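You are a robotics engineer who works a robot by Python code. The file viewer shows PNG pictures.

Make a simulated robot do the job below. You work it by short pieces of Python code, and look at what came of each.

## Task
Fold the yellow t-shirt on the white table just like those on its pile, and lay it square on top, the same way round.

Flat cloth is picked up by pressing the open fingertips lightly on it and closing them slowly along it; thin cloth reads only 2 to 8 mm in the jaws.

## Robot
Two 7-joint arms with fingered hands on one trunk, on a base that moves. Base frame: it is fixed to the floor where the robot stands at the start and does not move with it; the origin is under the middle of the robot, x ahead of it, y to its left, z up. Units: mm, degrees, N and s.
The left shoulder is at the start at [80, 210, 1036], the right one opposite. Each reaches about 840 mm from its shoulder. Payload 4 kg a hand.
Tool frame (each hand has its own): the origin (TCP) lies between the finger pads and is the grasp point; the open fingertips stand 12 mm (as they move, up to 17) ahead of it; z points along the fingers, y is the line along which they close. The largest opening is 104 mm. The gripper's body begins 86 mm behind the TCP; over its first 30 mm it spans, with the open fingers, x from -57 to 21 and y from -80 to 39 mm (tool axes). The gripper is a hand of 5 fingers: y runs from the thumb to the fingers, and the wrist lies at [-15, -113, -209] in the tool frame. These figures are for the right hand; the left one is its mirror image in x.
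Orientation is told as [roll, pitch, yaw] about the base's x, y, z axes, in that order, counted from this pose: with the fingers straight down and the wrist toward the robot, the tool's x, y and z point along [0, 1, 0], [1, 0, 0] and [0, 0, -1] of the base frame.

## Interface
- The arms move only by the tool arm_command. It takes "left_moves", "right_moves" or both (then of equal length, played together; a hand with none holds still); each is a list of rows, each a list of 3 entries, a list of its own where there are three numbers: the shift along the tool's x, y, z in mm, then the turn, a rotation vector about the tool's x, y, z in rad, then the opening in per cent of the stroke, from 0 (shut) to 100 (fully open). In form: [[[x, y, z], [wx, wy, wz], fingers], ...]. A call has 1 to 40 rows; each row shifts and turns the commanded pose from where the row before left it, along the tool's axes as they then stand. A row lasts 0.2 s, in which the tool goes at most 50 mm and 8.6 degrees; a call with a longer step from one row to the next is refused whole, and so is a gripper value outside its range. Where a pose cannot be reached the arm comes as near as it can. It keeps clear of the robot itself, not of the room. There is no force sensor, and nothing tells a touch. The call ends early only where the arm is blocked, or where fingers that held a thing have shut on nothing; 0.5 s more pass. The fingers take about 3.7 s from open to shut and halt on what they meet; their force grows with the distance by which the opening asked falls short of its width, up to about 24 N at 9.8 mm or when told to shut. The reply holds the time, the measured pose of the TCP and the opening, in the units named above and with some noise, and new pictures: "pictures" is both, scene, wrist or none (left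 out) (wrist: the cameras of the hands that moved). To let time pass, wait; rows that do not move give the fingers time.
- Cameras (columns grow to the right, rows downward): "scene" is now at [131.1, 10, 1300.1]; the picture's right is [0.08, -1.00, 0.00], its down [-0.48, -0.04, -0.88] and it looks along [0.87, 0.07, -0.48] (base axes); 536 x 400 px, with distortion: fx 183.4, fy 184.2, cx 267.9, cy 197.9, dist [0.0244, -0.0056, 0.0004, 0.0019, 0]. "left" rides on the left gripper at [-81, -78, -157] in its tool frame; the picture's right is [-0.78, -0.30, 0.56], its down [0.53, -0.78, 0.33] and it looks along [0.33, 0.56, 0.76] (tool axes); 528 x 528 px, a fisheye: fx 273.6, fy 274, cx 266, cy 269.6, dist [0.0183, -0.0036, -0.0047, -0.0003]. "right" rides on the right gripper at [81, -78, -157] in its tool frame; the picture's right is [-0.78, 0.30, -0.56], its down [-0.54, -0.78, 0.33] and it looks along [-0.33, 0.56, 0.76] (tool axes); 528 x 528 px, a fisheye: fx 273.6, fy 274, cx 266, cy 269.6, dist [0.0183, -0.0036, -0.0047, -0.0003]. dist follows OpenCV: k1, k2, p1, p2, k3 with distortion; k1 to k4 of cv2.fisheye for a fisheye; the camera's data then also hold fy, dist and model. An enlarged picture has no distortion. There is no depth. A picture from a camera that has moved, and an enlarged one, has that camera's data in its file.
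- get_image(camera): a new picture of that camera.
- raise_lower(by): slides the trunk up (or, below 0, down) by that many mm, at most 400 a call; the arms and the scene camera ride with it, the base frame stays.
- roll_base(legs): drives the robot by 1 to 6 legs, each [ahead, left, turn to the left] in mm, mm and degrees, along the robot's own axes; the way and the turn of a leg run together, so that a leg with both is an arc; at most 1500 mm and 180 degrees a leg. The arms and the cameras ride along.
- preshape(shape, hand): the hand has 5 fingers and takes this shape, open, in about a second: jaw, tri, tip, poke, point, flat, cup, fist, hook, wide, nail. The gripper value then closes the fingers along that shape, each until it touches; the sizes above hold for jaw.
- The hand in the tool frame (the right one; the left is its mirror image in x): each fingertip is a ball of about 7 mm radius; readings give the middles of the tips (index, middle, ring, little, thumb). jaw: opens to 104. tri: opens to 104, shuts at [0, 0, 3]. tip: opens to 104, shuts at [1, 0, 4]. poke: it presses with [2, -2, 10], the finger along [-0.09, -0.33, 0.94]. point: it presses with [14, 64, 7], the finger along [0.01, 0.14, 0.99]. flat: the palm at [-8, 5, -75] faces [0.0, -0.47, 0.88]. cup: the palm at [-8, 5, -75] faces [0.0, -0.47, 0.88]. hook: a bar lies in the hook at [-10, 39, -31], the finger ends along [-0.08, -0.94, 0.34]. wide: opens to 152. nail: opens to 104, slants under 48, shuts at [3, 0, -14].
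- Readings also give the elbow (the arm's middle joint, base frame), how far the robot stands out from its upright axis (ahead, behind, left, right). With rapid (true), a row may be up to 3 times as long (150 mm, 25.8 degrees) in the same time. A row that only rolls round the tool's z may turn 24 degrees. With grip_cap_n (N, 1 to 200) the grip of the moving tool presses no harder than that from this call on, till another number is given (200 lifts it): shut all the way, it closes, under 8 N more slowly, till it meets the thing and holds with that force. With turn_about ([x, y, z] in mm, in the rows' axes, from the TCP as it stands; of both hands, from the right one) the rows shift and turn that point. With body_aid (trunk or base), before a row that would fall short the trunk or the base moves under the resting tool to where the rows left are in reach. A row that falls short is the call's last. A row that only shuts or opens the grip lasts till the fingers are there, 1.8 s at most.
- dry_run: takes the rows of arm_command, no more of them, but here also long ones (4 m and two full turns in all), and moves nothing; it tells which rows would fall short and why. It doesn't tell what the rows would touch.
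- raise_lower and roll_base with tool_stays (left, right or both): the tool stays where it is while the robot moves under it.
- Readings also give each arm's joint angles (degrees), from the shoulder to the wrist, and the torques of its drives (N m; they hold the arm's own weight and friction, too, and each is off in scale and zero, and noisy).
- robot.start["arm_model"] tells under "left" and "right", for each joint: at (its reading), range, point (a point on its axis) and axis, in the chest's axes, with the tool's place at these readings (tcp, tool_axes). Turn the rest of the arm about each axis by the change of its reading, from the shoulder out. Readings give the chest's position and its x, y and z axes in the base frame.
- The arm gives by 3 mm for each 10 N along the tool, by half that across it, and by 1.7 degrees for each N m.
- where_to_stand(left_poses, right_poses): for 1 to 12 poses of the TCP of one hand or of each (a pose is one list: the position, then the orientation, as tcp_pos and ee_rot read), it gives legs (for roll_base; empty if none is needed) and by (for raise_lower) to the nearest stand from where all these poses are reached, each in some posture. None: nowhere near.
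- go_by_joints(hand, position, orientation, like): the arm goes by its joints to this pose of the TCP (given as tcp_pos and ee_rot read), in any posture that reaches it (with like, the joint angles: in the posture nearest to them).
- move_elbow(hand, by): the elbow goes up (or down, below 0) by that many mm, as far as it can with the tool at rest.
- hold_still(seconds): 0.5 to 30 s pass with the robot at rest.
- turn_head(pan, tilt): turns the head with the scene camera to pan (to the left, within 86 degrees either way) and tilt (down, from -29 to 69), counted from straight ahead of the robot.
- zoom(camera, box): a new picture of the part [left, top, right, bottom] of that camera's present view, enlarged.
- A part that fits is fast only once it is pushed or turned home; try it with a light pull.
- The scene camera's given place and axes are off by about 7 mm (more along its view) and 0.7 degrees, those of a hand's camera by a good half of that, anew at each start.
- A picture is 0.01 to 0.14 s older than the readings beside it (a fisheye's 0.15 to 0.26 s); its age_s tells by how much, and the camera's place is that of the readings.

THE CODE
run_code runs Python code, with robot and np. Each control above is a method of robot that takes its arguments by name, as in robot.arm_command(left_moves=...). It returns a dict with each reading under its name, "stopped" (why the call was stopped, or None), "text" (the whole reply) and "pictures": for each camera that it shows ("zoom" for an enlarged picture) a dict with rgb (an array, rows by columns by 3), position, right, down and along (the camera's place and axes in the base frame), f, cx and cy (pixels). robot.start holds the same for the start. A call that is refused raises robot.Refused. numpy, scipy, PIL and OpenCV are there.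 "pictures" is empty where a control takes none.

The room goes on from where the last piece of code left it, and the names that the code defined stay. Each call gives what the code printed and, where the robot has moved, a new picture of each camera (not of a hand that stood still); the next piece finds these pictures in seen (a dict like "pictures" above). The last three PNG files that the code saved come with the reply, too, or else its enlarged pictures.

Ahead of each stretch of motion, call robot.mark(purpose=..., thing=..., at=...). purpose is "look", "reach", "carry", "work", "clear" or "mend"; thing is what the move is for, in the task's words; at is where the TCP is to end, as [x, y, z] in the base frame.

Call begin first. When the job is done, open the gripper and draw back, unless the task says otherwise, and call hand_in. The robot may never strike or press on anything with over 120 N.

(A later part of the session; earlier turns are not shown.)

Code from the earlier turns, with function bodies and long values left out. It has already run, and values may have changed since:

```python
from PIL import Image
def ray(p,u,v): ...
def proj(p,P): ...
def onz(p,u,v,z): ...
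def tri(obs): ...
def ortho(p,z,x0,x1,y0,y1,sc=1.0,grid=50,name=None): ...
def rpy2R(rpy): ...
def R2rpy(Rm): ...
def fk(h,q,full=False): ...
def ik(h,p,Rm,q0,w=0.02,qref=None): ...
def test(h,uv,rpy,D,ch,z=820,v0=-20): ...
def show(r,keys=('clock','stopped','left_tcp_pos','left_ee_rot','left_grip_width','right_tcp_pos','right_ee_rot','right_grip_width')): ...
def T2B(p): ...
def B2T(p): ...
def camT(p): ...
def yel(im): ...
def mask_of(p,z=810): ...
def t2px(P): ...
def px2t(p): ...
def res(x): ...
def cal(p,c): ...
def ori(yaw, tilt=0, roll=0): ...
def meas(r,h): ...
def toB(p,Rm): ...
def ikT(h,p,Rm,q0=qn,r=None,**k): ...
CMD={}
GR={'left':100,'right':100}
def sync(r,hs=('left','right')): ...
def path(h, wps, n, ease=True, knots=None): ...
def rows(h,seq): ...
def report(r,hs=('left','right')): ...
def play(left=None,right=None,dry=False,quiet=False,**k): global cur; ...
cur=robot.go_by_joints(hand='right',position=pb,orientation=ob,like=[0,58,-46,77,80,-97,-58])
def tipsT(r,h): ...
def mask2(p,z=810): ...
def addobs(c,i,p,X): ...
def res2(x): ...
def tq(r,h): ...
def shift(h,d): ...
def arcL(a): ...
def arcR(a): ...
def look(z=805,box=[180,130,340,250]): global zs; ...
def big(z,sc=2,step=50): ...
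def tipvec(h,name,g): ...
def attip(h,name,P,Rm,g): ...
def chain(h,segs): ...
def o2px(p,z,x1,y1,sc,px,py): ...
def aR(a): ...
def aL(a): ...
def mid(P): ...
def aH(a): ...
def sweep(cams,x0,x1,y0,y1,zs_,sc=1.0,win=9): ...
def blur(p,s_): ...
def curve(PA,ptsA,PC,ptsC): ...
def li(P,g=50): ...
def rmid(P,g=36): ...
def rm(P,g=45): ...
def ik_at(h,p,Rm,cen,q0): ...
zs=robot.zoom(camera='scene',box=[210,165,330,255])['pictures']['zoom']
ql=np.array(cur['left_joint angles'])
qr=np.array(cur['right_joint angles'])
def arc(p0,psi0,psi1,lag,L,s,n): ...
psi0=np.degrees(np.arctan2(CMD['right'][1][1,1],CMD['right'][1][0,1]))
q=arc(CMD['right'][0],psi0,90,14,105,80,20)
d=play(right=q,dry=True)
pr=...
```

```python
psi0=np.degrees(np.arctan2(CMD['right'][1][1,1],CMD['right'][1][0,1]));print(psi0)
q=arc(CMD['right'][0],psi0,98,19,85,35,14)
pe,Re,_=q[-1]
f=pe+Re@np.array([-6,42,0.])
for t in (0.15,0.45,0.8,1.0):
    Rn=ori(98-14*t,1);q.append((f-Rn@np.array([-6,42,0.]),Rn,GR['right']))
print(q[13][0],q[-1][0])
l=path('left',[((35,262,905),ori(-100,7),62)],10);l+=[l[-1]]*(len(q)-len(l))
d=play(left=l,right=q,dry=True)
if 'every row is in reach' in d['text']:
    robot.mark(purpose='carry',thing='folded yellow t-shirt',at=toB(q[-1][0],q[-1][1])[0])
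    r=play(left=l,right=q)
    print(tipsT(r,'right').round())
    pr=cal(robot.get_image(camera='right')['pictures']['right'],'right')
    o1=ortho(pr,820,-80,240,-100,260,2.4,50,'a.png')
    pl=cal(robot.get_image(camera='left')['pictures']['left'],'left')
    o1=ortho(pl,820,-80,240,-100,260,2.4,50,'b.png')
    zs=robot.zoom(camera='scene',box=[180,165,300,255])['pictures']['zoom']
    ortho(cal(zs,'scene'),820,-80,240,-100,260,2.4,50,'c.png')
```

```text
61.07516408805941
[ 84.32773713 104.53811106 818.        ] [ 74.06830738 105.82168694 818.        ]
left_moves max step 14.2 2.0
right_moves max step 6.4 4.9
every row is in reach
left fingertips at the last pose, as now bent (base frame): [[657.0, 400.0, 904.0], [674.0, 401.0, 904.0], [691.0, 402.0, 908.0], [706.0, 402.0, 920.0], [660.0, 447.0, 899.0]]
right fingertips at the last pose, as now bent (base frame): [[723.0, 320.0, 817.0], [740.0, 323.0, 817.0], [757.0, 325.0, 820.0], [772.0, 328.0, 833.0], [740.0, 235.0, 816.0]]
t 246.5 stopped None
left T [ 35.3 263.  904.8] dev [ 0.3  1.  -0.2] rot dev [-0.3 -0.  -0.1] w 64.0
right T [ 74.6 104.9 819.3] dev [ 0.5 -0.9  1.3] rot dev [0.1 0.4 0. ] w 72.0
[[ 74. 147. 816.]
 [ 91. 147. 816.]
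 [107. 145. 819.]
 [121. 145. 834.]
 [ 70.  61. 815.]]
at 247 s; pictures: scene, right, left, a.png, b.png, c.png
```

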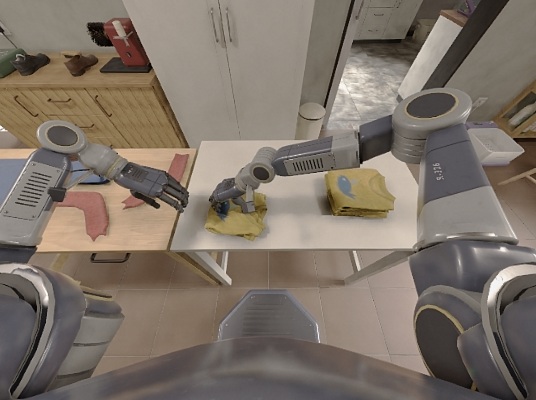

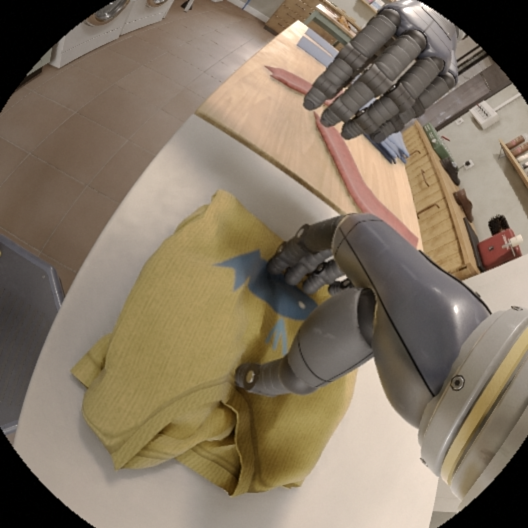

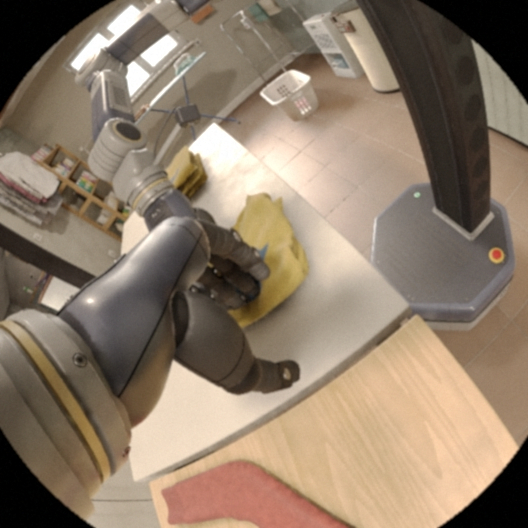

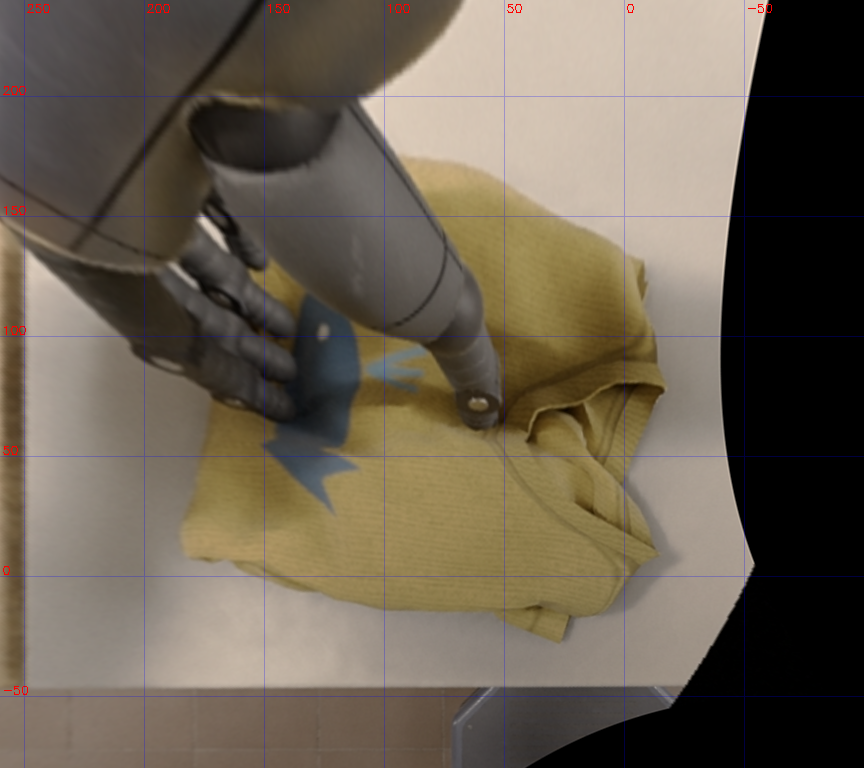

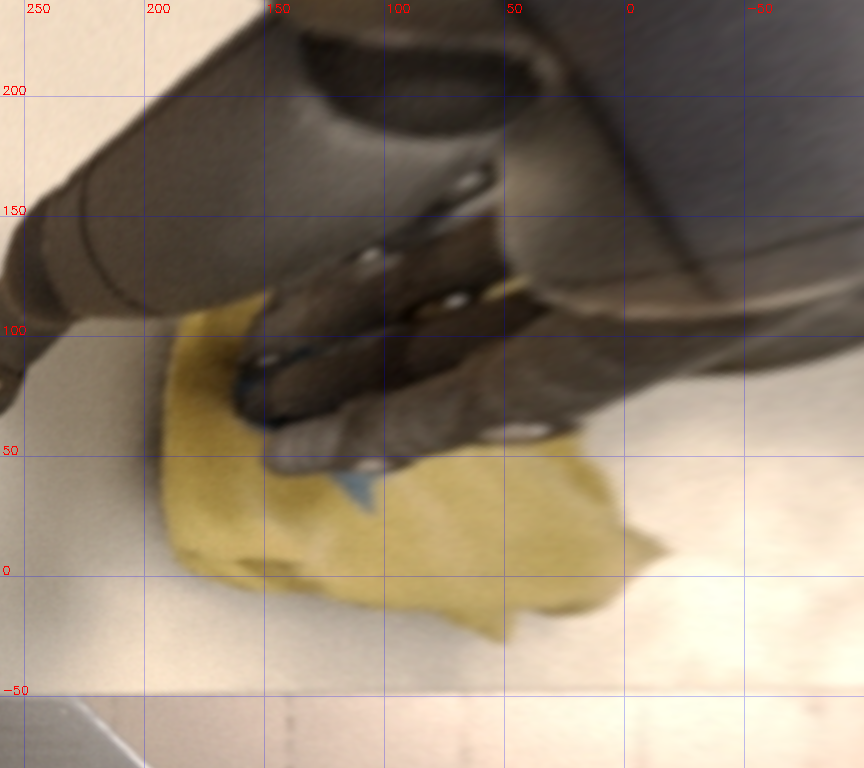

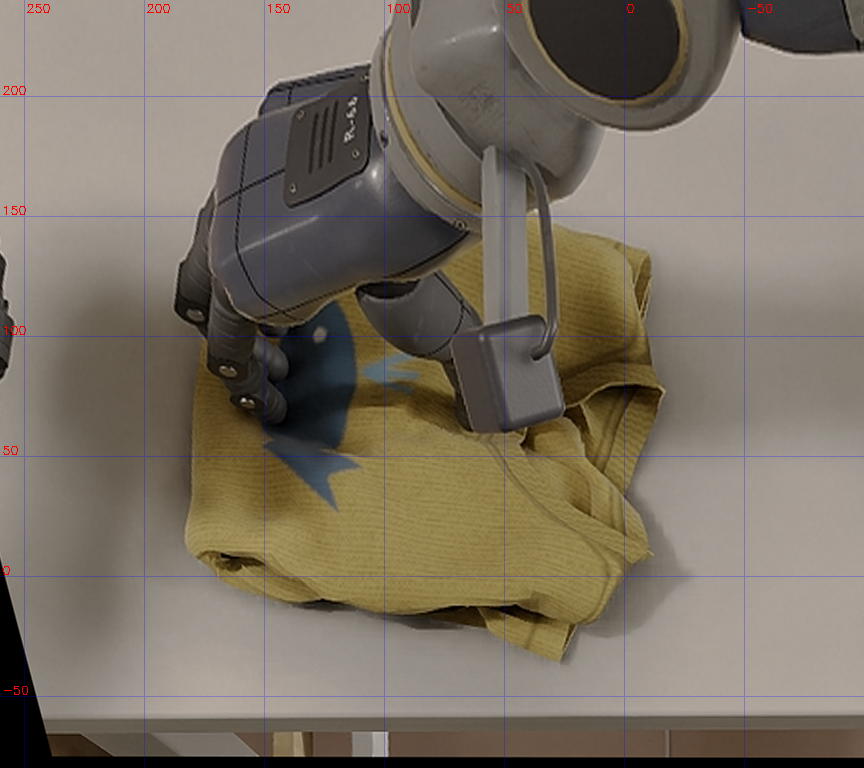

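```python
pe=(140,165,905);Re=ori(82,-7)
robot.mark(purpose='reach',thing='fold of the yellow t-shirt',at=toB(pe,Re)[0])
p0=CMD['right'][0]
q=path('right',[(p0+[0,0,22],None,None),(p0+[15,12,62],None,None),(pe,Re,62)],10)
d=play(right=q,dry=True)
if 'every row is in reach' in d['text']:
    r=play(right=q)
    pr=cal(robot.get_image(camera='right')['pictures']['right'],'right')
    o1=ortho(pr,820,-80,240,-100,260,2.4,50,'a.png')
    zs=robot.zoom(camera='scene',box=[190,175,290,250])['pictures']['zoom']
    Image.fromarray(big(zs)).save('b.png')
    ortho(cal(zs,'scene'),820,-80,240,-100,260,2.4,50,'c.png')
```

```text
right_moves max step 18.9 2.1
every row is in reach
right fingertips at the last pose, as now bent (base frame): [[776.0, 392.0, 898.0], [793.0, 394.0, 897.0], [810.0, 396.0, 901.0], [825.0, 400.0, 914.0], [790.0, 308.0, 909.0]]
t 249.1 stopped None
right T [139.7 164.4 905.7] dev [-0.3 -0.6  0.7] rot dev [-0.   0.6  0.2] w 64.7
at 249 s; pictures: scene, right, a.png, b.png, c.png
```

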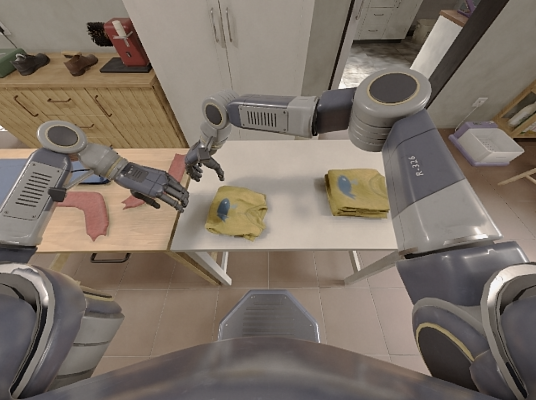

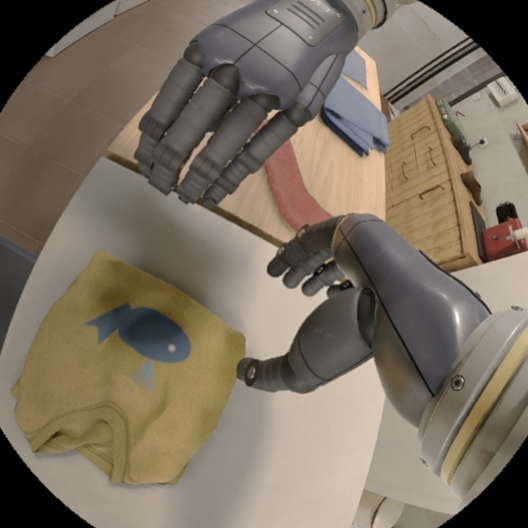

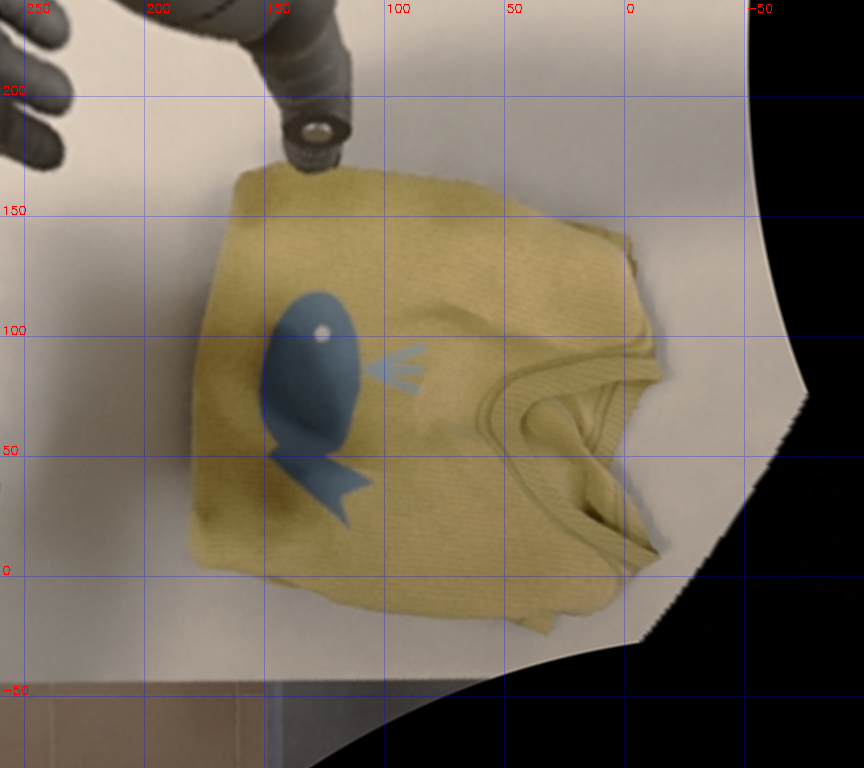

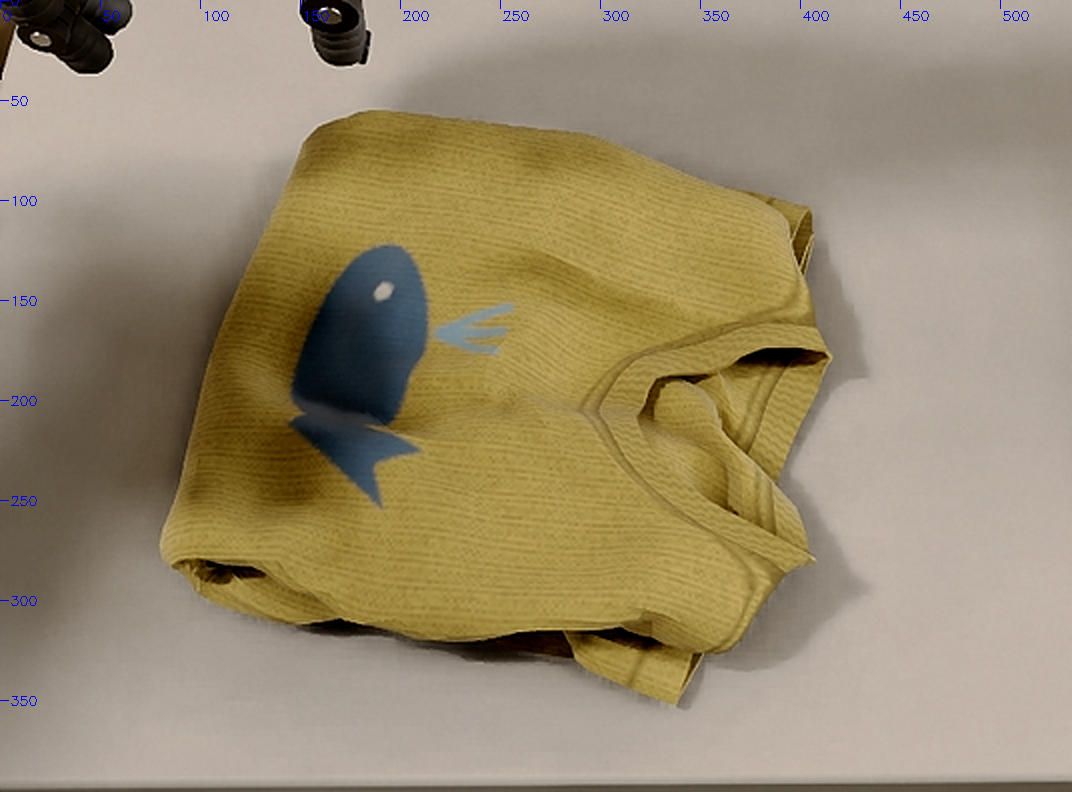

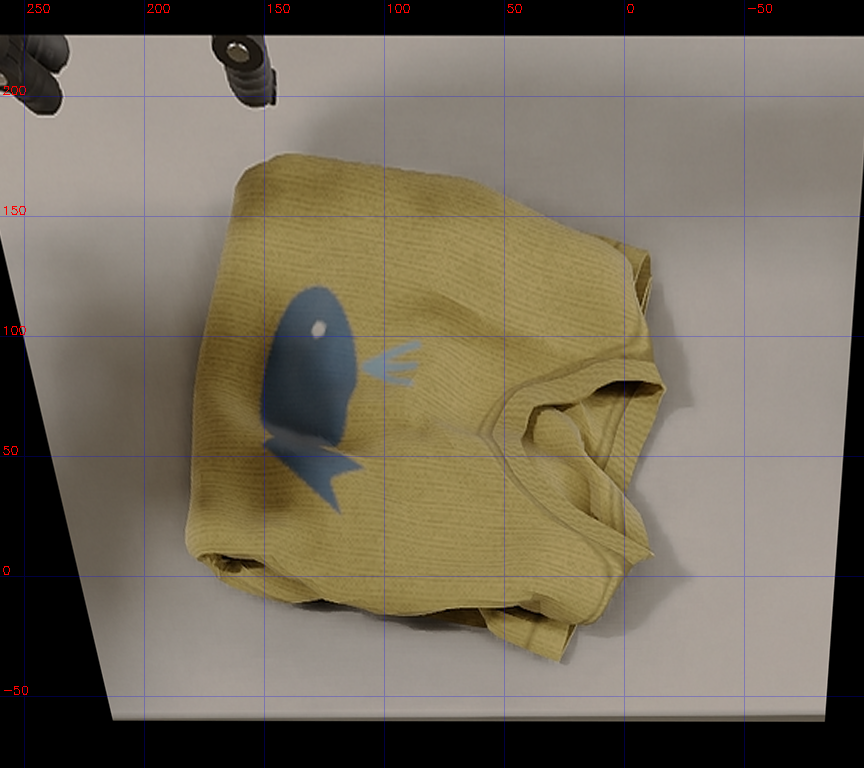

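```python
cs=cal(zs,'scene')
def o2p(cam,z,u1,v1,sc,x,y):
    return proj(cam,np.array([[u1-y/sc,v1-x/sc,z]])).reshape(2)
pts={'eye':((322,333),(319,329)),'tailtip1':((349,527),(339,513)),'tailtip2':((373,482),(362,468)),'spout':((366,370),(362,368)),'neckF':((661,380),(666,389)),'neckN':((661,558),(654,554)),'hemN':((547,634),(565,663)),'hemF':((631,235),(650,253)),'noseF':((236,182),(237,184)),'noseN':((195,565),(190,553)),'collarfront':((476,425),(482,435))}
for k,(a,b) in pts.items():
    print(k,tri([(pr,*o2p(pr,820,240,260,2.4,*a)),(cs,*o2p(cs,820,240,260,2.4,*b))]))
zr=robot.zoom(camera='right',box=[0,240,260,500])['pictures']['zoom']
Image.fromarray(big(zr)).save('a.png')
zp=robot.zoom(camera='scene',box=[310,155,410,230])['pictures']['zoom']
Image.fromarray(big(zp)).save('b.png')
zl=robot.zoom(camera='left',box=[180,170,340,330])['pictures']['zoom']
Image.fromarray(big(zl)).save('c.png')
```

```text
eye (array([100.4, 125.8, 824.2]), [0.2, 0.2])
tailtip1 (array([ 21.5, 115.4, 830.5]), [0.8, 0.8])
tailtip2 (array([ 39.5, 105.8, 831.4]), [0.8, 0.8])
spout (array([ 85.2, 108. , 823. ]), [0.5, 0.5])
neckF (array([ 81.8, -17.9, 814.2]), [0.7, 0.7])
neckN (array([  7.9, -12.9, 823.7]), [0.6, 0.6])
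hemN (array([-29.7,  26. , 802. ]), [0.0, 0.0])
hemF (array([147.8, -11. , 801.8]), [0.8, 0.8])
noseF (array([165.5, 162.2, 817.1]), [0.0, 0.0])
noseN (array([  6. , 177.3, 828. ]), [0.6, 0.6])
collarfront (array([ 63.1,  60.1, 812.2]), [0.2, 0.2])
at 249 s; pictures: a.png, b.png, c.png
```

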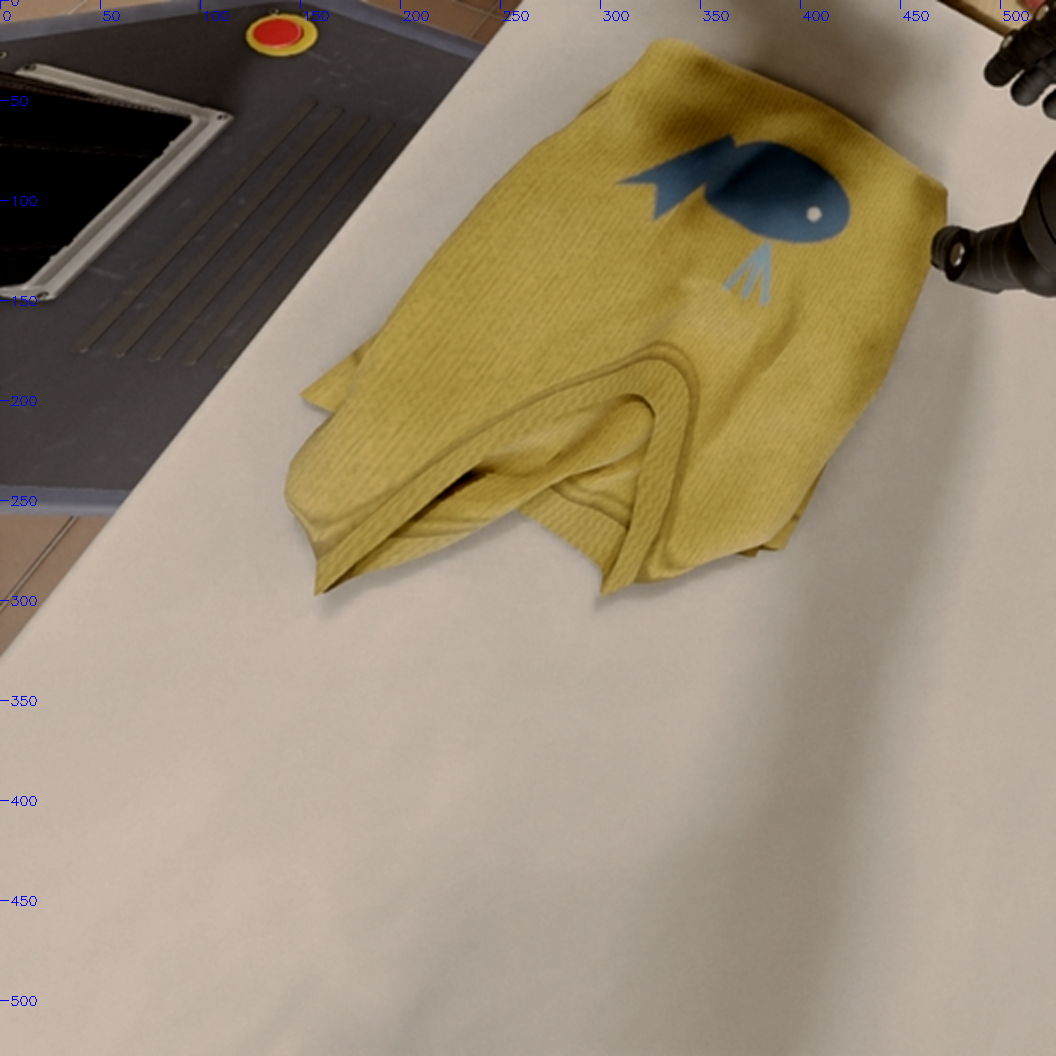

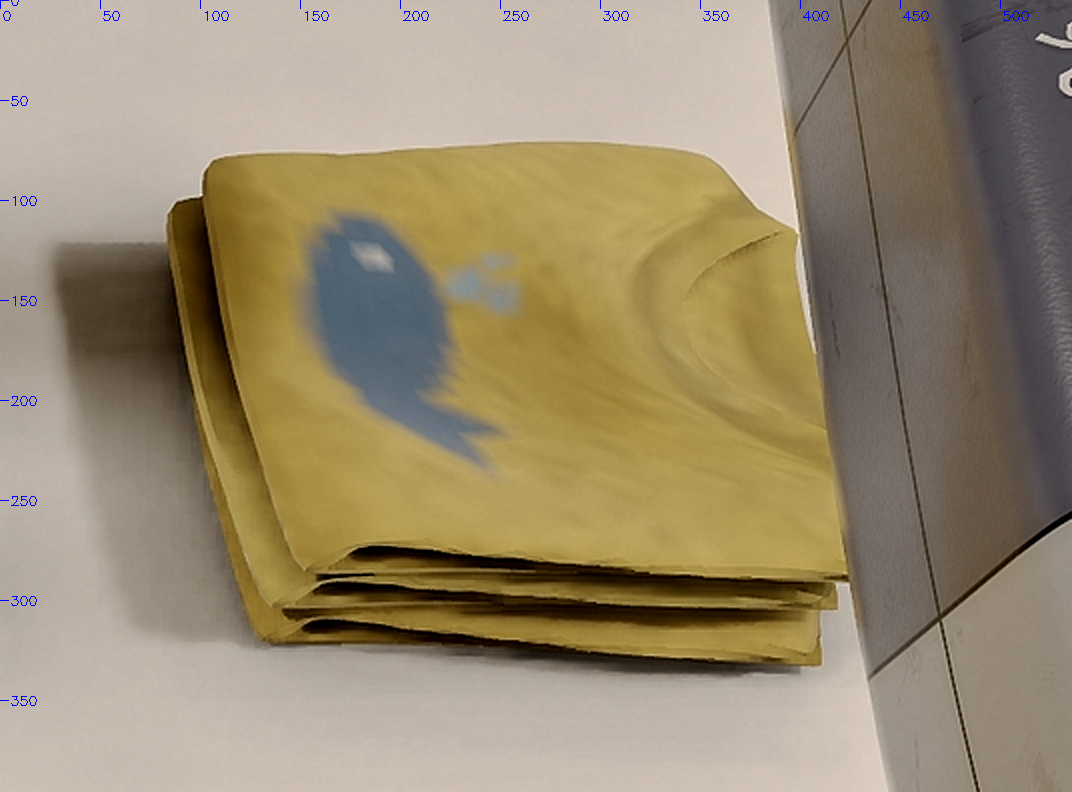

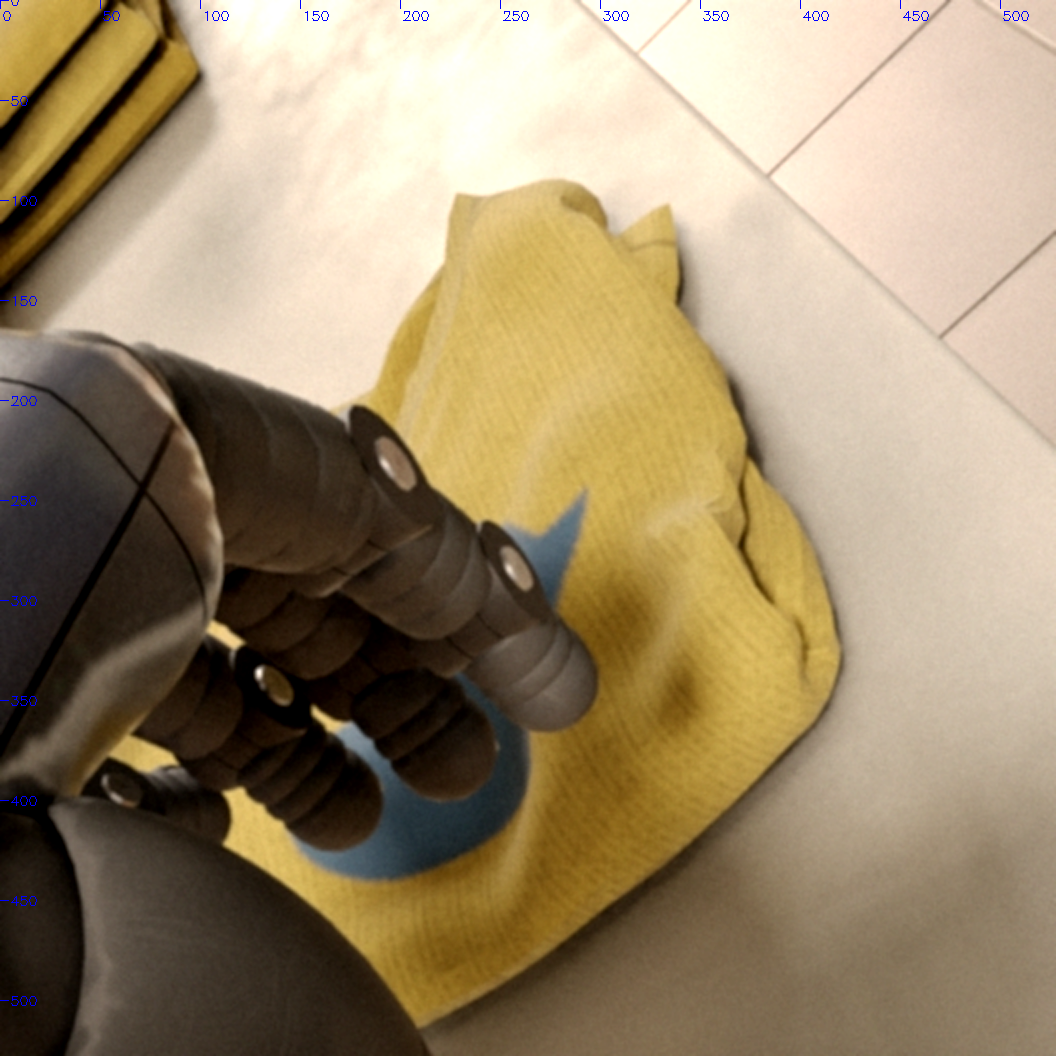

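```python
PH=81.5
PIN={'left':np.array([27,146.5,816.]),'right':np.array([137,130.5,816.])}
def npose(h,P,g,tilt=None,dz=7.0,ph=None):
    ph=PH if ph is None else ph
    half=7.5+52*g/100
    if tilt is None: tilt=np.degrees(np.arcsin(dz/(2*half)))
    Rm=ori(ph-180,tilt) if h=='left' else ori(ph,-tilt)
    s=1 if h=='left' else -1
    return (np.array(P,float)-Rm@np.array([0,s*half,3.5]),Rm,g)
G0=52
L=path('left',[npose('left',PIN['left']+[0,12,62],G0),npose('left',PIN['left']+[0,0,24],G0),npose('left',PIN['left'],G0)],14,knots=[0,.45,.72,1])
Rr=path('right',[npose('right',PIN['right']+[0,0,62],G0),npose('right',PIN['right']+[0,0,24],G0),npose('right',PIN['right'],G0)],14,knots=[0,.35,.7,1])
d=play(left=L,right=Rr,dry=True)
if 'every row is in reach' in d['text']:
    robot.mark(purpose='reach',thing='fold of the yellow t-shirt',at=toB(L[-1][0],L[-1][1])[0])
    r=play(left=L,right=Rr)
    for h in ('left','right'): print(h,tipsT(r,h).round())
    zs=robot.zoom(camera='scene',box=[180,165,290,250])['pictures']['zoom']
    Image.fromarray(big(zs)).save('a.png')
```

```text
left_moves max step 15.3 0.4
right_moves max step 11.0 0.3
every row is in reach
left fingertips at the last pose, as now bent (base frame): [[674.0, 304.0, 816.0], [691.0, 305.0, 816.0], [708.0, 306.0, 820.0], [722.0, 306.0, 833.0], [674.0, 383.0, 809.0]]
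right fingertips at the last pose, as now bent (base frame): [[779.0, 390.0, 810.0], [795.0, 391.0, 810.0], [811.0, 394.0, 813.0], [827.0, 398.0, 825.0], [791.0, 312.0, 818.0]]
t 252.4 stopped None
left T [ 32.1 181.  816.4] dev [-0.   0.2  0.4] rot dev [-0.4 -0.1 -0.1] w 54.0
right T [142.1 164.3 817. ] dev [-0.1 -0.5  1. ] rot dev [0.2 0.3 0.3] w 54.2
left [[ 21. 148. 817.]
 [ 38. 145. 816.]
 [ 55. 143. 821.]
 [ 69. 141. 833.]
 [ 37. 215. 809.]]
right [[141. 198. 809.]
 [158. 196. 809.]
 [174. 194. 814.]
 [190. 195. 826.]
 [137. 130. 818.]]
at 252 s; pictures: scene, right, left, a.png
```

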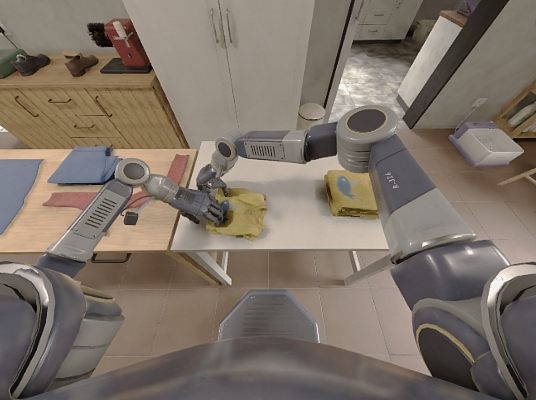

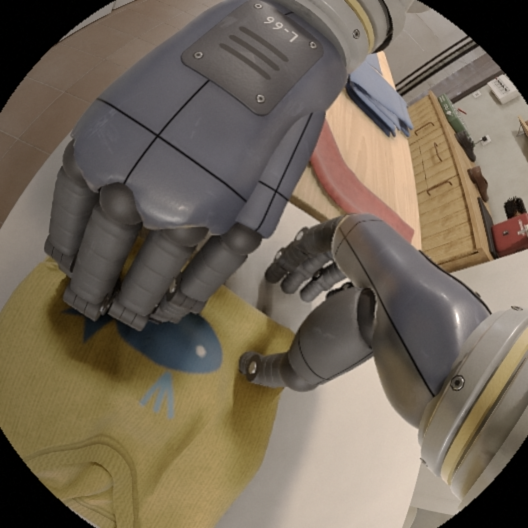

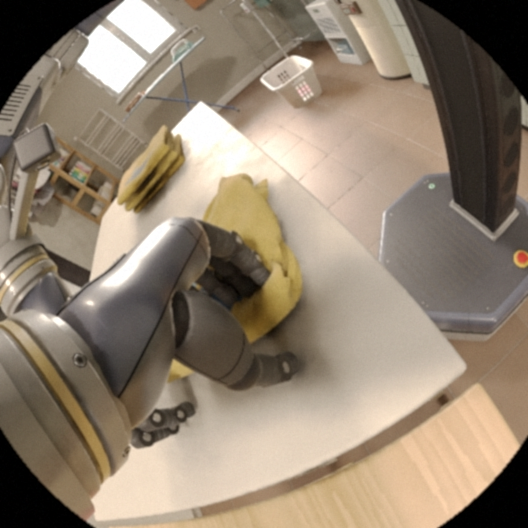

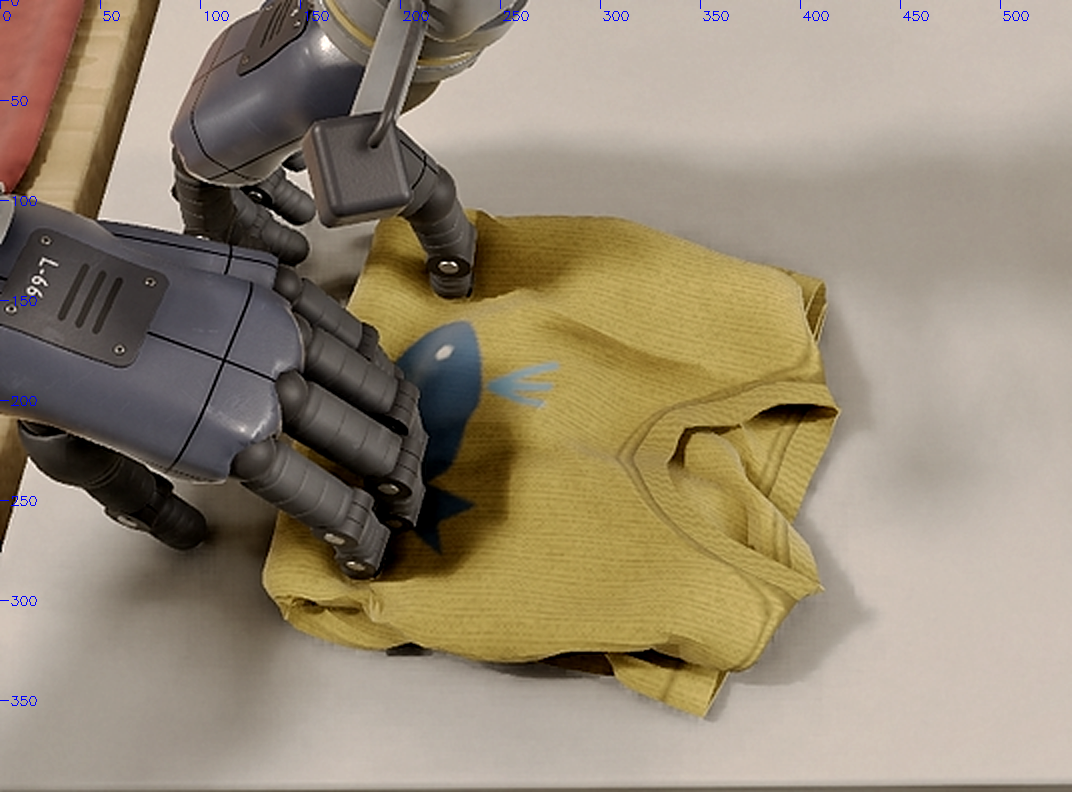

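```python
def closeseq(h):
    gs=list(np.linspace(52,8,13)[1:]);out=[]
    for i,g in enumerate(gs):
        P=PIN[h]+[0,0,-1.0]
        out.append(npose(h,P,g,dz=7.0-1.0*(i/11)))
    p,Rm,_=out[-1]
    out+=[(p,Rm,4.0),(p,Rm,0.0),(p,Rm,0.0),(p,Rm,0.0)]
    return out
L=closeseq('left');Rr=closeseq('right')
d=play(left=L,right=Rr,dry=True)
if 'every row is in reach' in d['text']:
    robot.mark(purpose='reach',thing='fold of the yellow t-shirt',at=toB(L[-1][0],L[-1][1])[0])
    r=play(left=L,right=Rr,grip_cap_n=8)
    for h in ('left','right'): print(h,tipsT(r,h).round())
    zs=robot.zoom(camera='scene',box=[180,165,290,250])['pictures']['zoom']
    Image.fromarray(big(zs)).save('a.png')
    Image.fromarray(big(robot.zoom(camera='left',box=[170,200,350,380])['pictures']['zoom'],1)).save('b.png')
    Image.fromarray(big(robot.zoom(camera='right',box=[170,220,350,400])['pictures']['zoom'],1)).save('c.png')
```

```text
left_moves max step 2.1 1.9
right_moves max step 2.1 1.9
every row is in reach
left fingertips at the last pose, as now bent (base frame): [[675.0, 287.0, 821.0], [692.0, 288.0, 821.0], [709.0, 289.0, 825.0], [724.0, 293.0, 837.0], [676.0, 354.0, 804.0]]
right fingertips at the last pose, as now bent (base frame): [[781.0, 360.0, 804.0], [798.0, 362.0, 804.0], [814.0, 365.0, 808.0], [829.0, 371.0, 820.0], [792.0, 295.0, 823.0]]
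t 256.2 stopped None
left T [ 28.7 158.8 816. ] dev [-0.1  0.3  0.6] rot dev [-0.  -0.1 -0.2] w 15.1
right T [138.8 142.5 816.9] dev [ 0.  -0.   1.5] rot dev [0.2 0.2 0.1] w 8.6
left [[ 21. 146. 817.]
 [ 38. 143. 816.]
 [ 55. 145. 817.]
 [ 69. 145. 831.]
 [ 28. 168. 812.]]
right [[135. 150. 811.]
 [151. 149. 811.]
 [167. 143. 815.]
 [183. 145. 827.]
 [138. 131. 818.]]
at 256 s; pictures: scene, right, left, a.png, b.png, c.png
```

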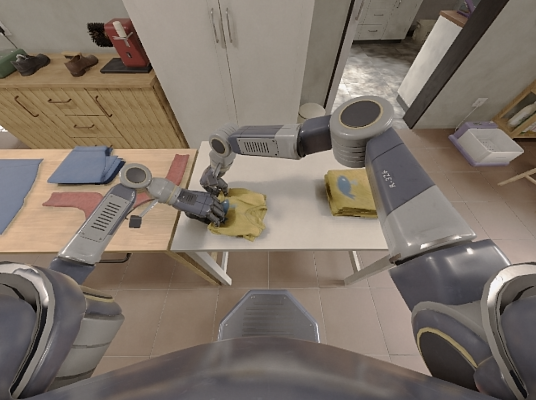

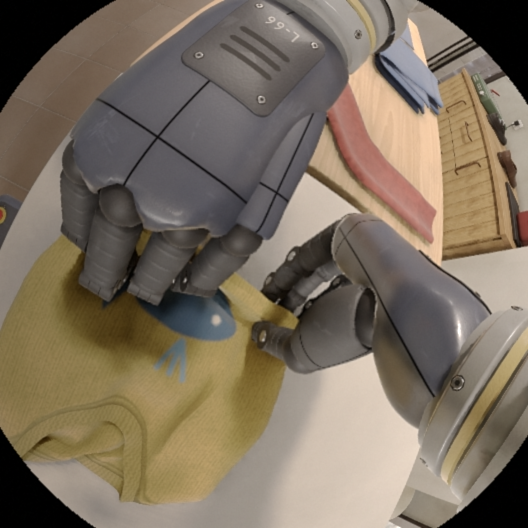

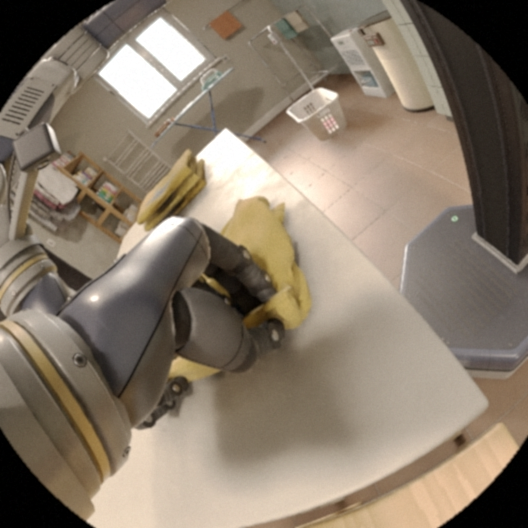

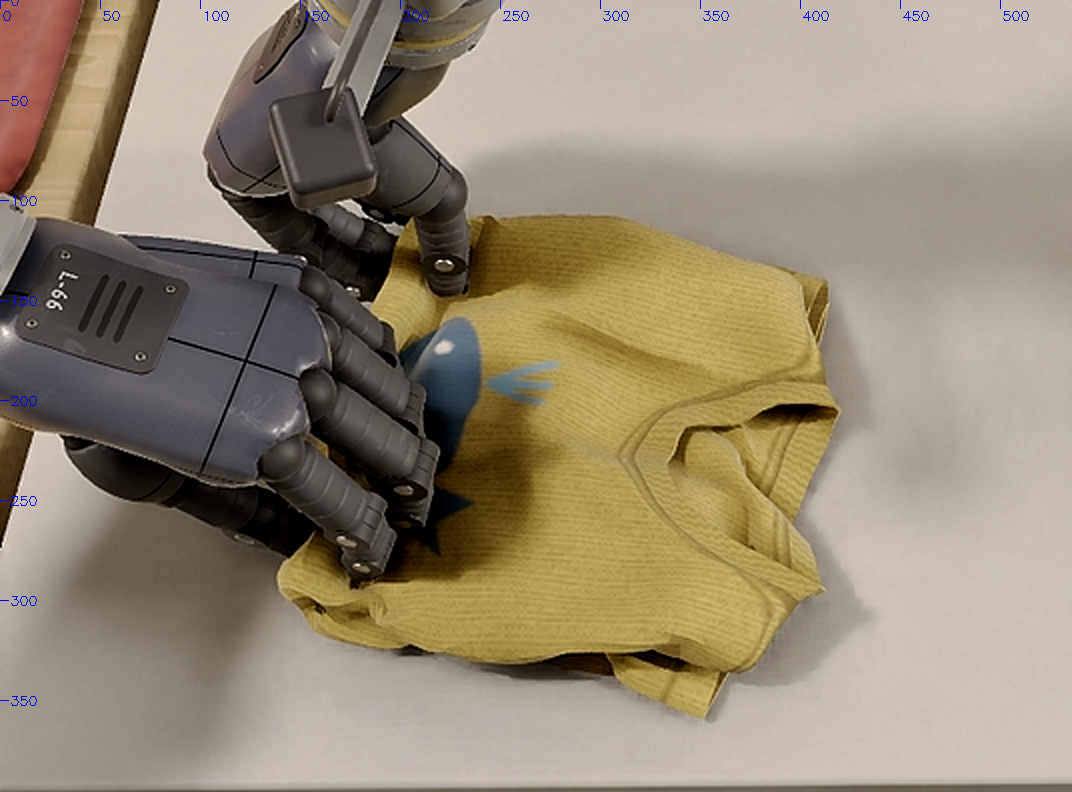

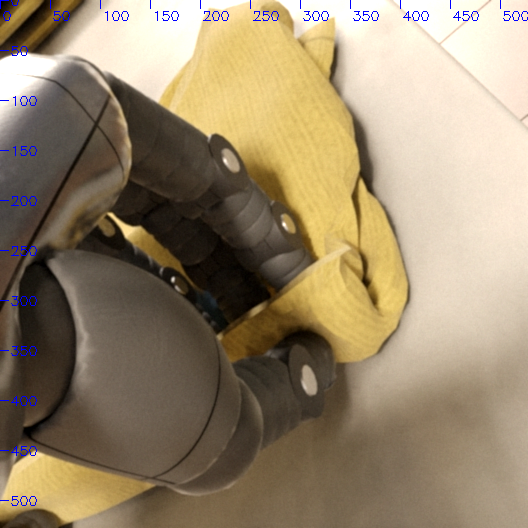

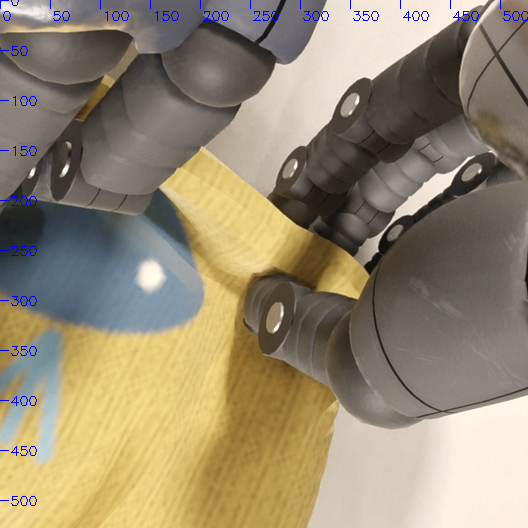

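```python
HW=np.linalg.norm((CMD['right'][0]-CMD['left'][0])[:2])/2;C0=(CMD['right'][0]+CMD['left'][0])/2
TL0=np.degrees(np.arcsin(6/(2*(7.5+52*.08))));print(HW,C0,TL0)
def two(C,ph,tl,tr=None,g=0.0,hw=None):
    hw=HW if hw is None else hw
    tr=tl if tr is None else tr
    a=np.radians(ph);lf=np.array([-np.sin(a),np.cos(a),0]);C=np.array(C,float)
    return (C+hw*lf,ori(ph-180,tl),g),(C-hw*lf,ori(ph,-tr),g)
def twopath(W,n,**k):
    return path('left',[w[0] for w in W],n,**k),path('right',[w[1] for w in W],n,**k)
W=[two((84,140,870),82,15),two((92,95,960),84,15),two((110,20,1030),87,15),two((142,-200,1050),90,17),two((142,-405,1045),90,20),two((142,-395,1010),90,20),two((142,-330,930),90,25),two((142,-262,880),90,35)]
L,Rr=twopath(W,40,knots=[0,.08,.2,.32,.52,.7,.76,.88,1])
d=play(left=L,right=Rr,dry=True)
ql=np.array(cur['left_joint angles']);qr=np.array(cur['right_joint angles']);print(ql,qr)
for w in W:
    a=ikT('left',w[0][0],w[0][1],ql);b=ikT('right',w[1][0],w[1][1],qr);ql=a[0];qr=b[0];print(*a,'|',*b)
```

```text
55.57877292636102 [ 83.7985408  150.53431748 815.38216994] 14.90931376945756
left_moves max step 49.4 1.8
right_moves max step 49.4 1.8
every row is in reach
left fingertips at the last pose, as now bent (base frame): [[826.0, -90.0, 886.0], [842.0, -87.0, 886.0], [858.0, -78.0, 886.0], [871.0, -69.0, 897.0], [826.0, -70.0, 875.0]]
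right fingertips at the last pose, as now bent (base frame): [[931.0, -48.0, 872.0], [948.0, -44.0, 871.0], [965.0, -42.0, 876.0], [978.0, -31.0, 886.0], [941.0, -62.0, 885.0]]
[ 74.2  49.5 -85.   94.6 100.8 -88.1 -80.1] [ -12.8   89.8 -112.2   53.6  112.   -51.1  -21.6]
[ 71.  54. -80.  99. 105. -89. -71.] 0.0 0.0 [-198.  425.  961.] [  67.  308. 1043.] | [ -10.   96. -110.   57.  114.  -56.  -21.] 0.0 0.0 [  37. -195. 1176.] [ 146.   75. 1101.]
[ 61.  64. -70. 105. 112. -84. -53.] 0.0 0.0 [-142.  433. 1004.] [  69.  262. 1133.] | [  -2.  105. -104.   62.  119.  -65.  -25.] 0.0 0.0 [  30. -238. 1222.] [ 156.   32. 1191.]
[ 45.  76. -64. 103. 113. -76. -36.] 0.0 0.0 [ -66.  408. 1060.] [  78.  186. 1203.] | [  9. 111. -97.  63. 124. -75. -35.] 0.0 0.0 [  13. -291. 1250.] [ 178.  -39. 1261.]
[  7.  86. -69.  81. 100. -58. -19.] 0.0 0.0 [  36.  244. 1114.] [ 101.  -30. 1217.] | [ 35. 111. -92.  62. 127. -89. -61.] 0.0 0.0 [ -41. -405. 1247.] [ 213. -247. 1283.]
[-31.  90. -70.  38.  99. -50. -29.] 0.0 0.0 [   7.   50. 1134.] [ 101. -227. 1203.] | [  48.  108.  -94.   46.  123. -100.  -88.] 0.0 0.0 [ -84. -454. 1235.] [ 213. -440. 1280.]
[-28.  86. -71.  43.  98. -47. -29.] 0.0 0.0 [  13.   65. 1113.] [ 101. -217. 1168.] | [ 49. 105. -95.  51. 122. -95. -86.] 0.0 0.0 [ -85. -461. 1219.] [ 213. -430. 1245.]
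[-12.  71. -74.  62.  95. -37. -32.] 0.0 0.0 [  22.  149. 1039.] [ 101. -139. 1072.] | [  45.  100. -100.   64.  115.  -82.  -74.] 0.0 0.0 [ -66. -453. 1196.] [ 213. -344. 1168.]
[  3.  53. -71.  73. 100. -35. -54.] 0.0 0.0 [-25. 222. 953.] [101. -49. 986.] | [  33.   98. -107.   69.  106.  -76.  -58.] 0.0 0.0 [ -23. -408. 1187.] [ 213. -235. 1116.]
at 256 s; pictures: scene
```

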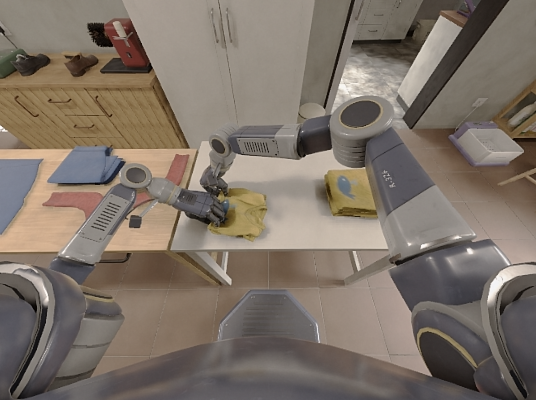

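```python
W=[two((83,144,860),81.7,15),two((86,112,940),83,15),two((98,70,1000),85.5,15),two((112,20,1040),88,15)]
L,Rr=twopath(W,20)
d=play(left=L,right=Rr,dry=True)
if 'every row is in reach' in d['text']:
    robot.mark(purpose='carry',thing='folded yellow t-shirt',at=toB((198,-262,880),Rr[-1][1])[0])
    r=play(left=L,right=Rr)
    Image.fromarray(big(robot.zoom(camera='scene',box=[180,80,340,240])['pictures']['zoom'])).save('a.png')
```

```text
left_moves max step 18.2 0.6
right_moves max step 17.7 0.6
every row is in reach
left fingertips at the last pose, as now bent (base frame): [[732.0, 180.0, 1041.0], [749.0, 182.0, 1041.0], [765.0, 190.0, 1042.0], [779.0, 195.0, 1055.0], [733.0, 202.0, 1037.0]]
right fingertips at the last pose, as now bent (base frame): [[839.0, 221.0, 1035.0], [856.0, 225.0, 1035.0], [873.0, 224.0, 1039.0], [887.0, 231.0, 1051.0], [849.0, 202.0, 1042.0]]
t 261.4 stopped None
left T [  56.3   22.7 1040. ] dev [-0.2  0.8  0. ] rot dev [ 0.1  0.2 -0.1] w 14.7
right T [ 169.3   16.6 1041.8] dev [ 1.7 -1.4  1.8] rot dev [0.1 0.6 0.1] w 8.6
at 262 s; pictures: scene, right, left, a.png
```

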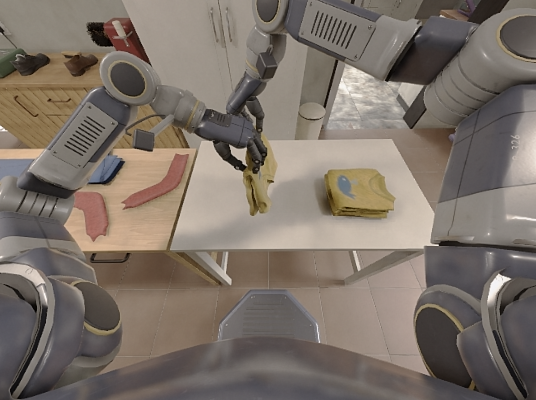

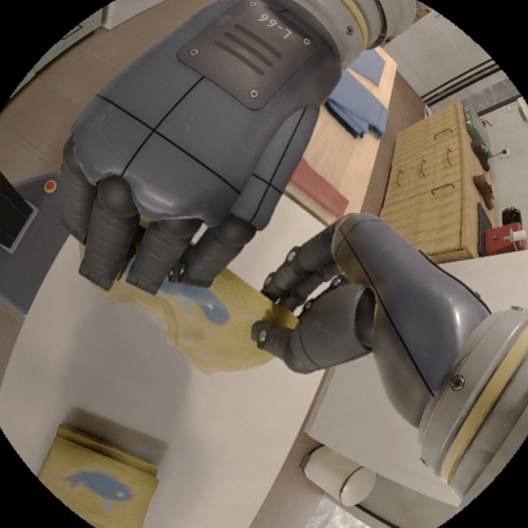

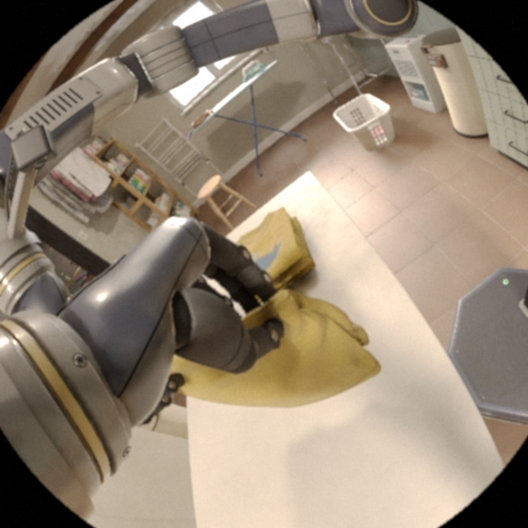

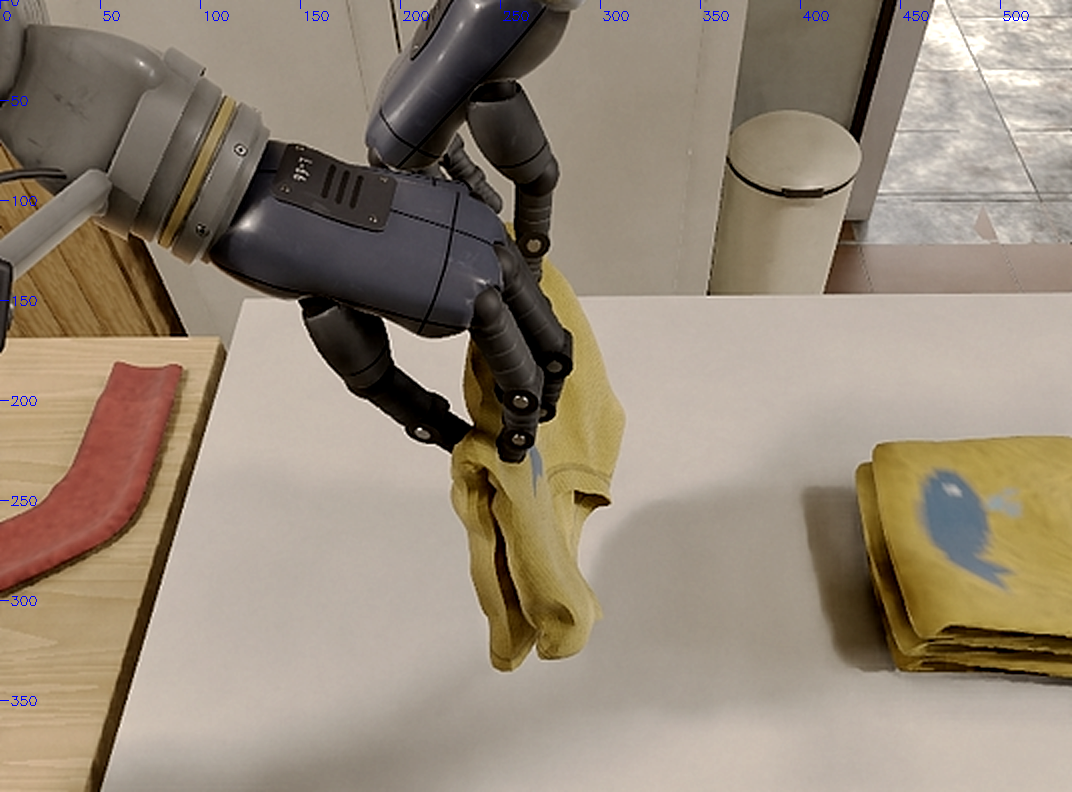

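```python
zs=robot.zoom(camera='scene',box=[225,120,305,225])['pictures']['zoom'];Image.fromarray(big(zs)).save('a.png')
zr=robot.zoom(camera='right',box=[20,250,300,528])['pictures']['zoom'];Image.fromarray(big(zr)).save('b.png')
zl=robot.zoom(camera='left',box=[170,190,400,420])['pictures']['zoom'];Image.fromarray(big(zl)).save('c.png')
print(zs['rgb'].shape,zr['rgb'].shape,zl['rgb'].shape)
```

```text
(396, 536, 3) (528, 528, 3) (528, 528, 3)
at 263 s; pictures: a.png, b.png, c.png
```

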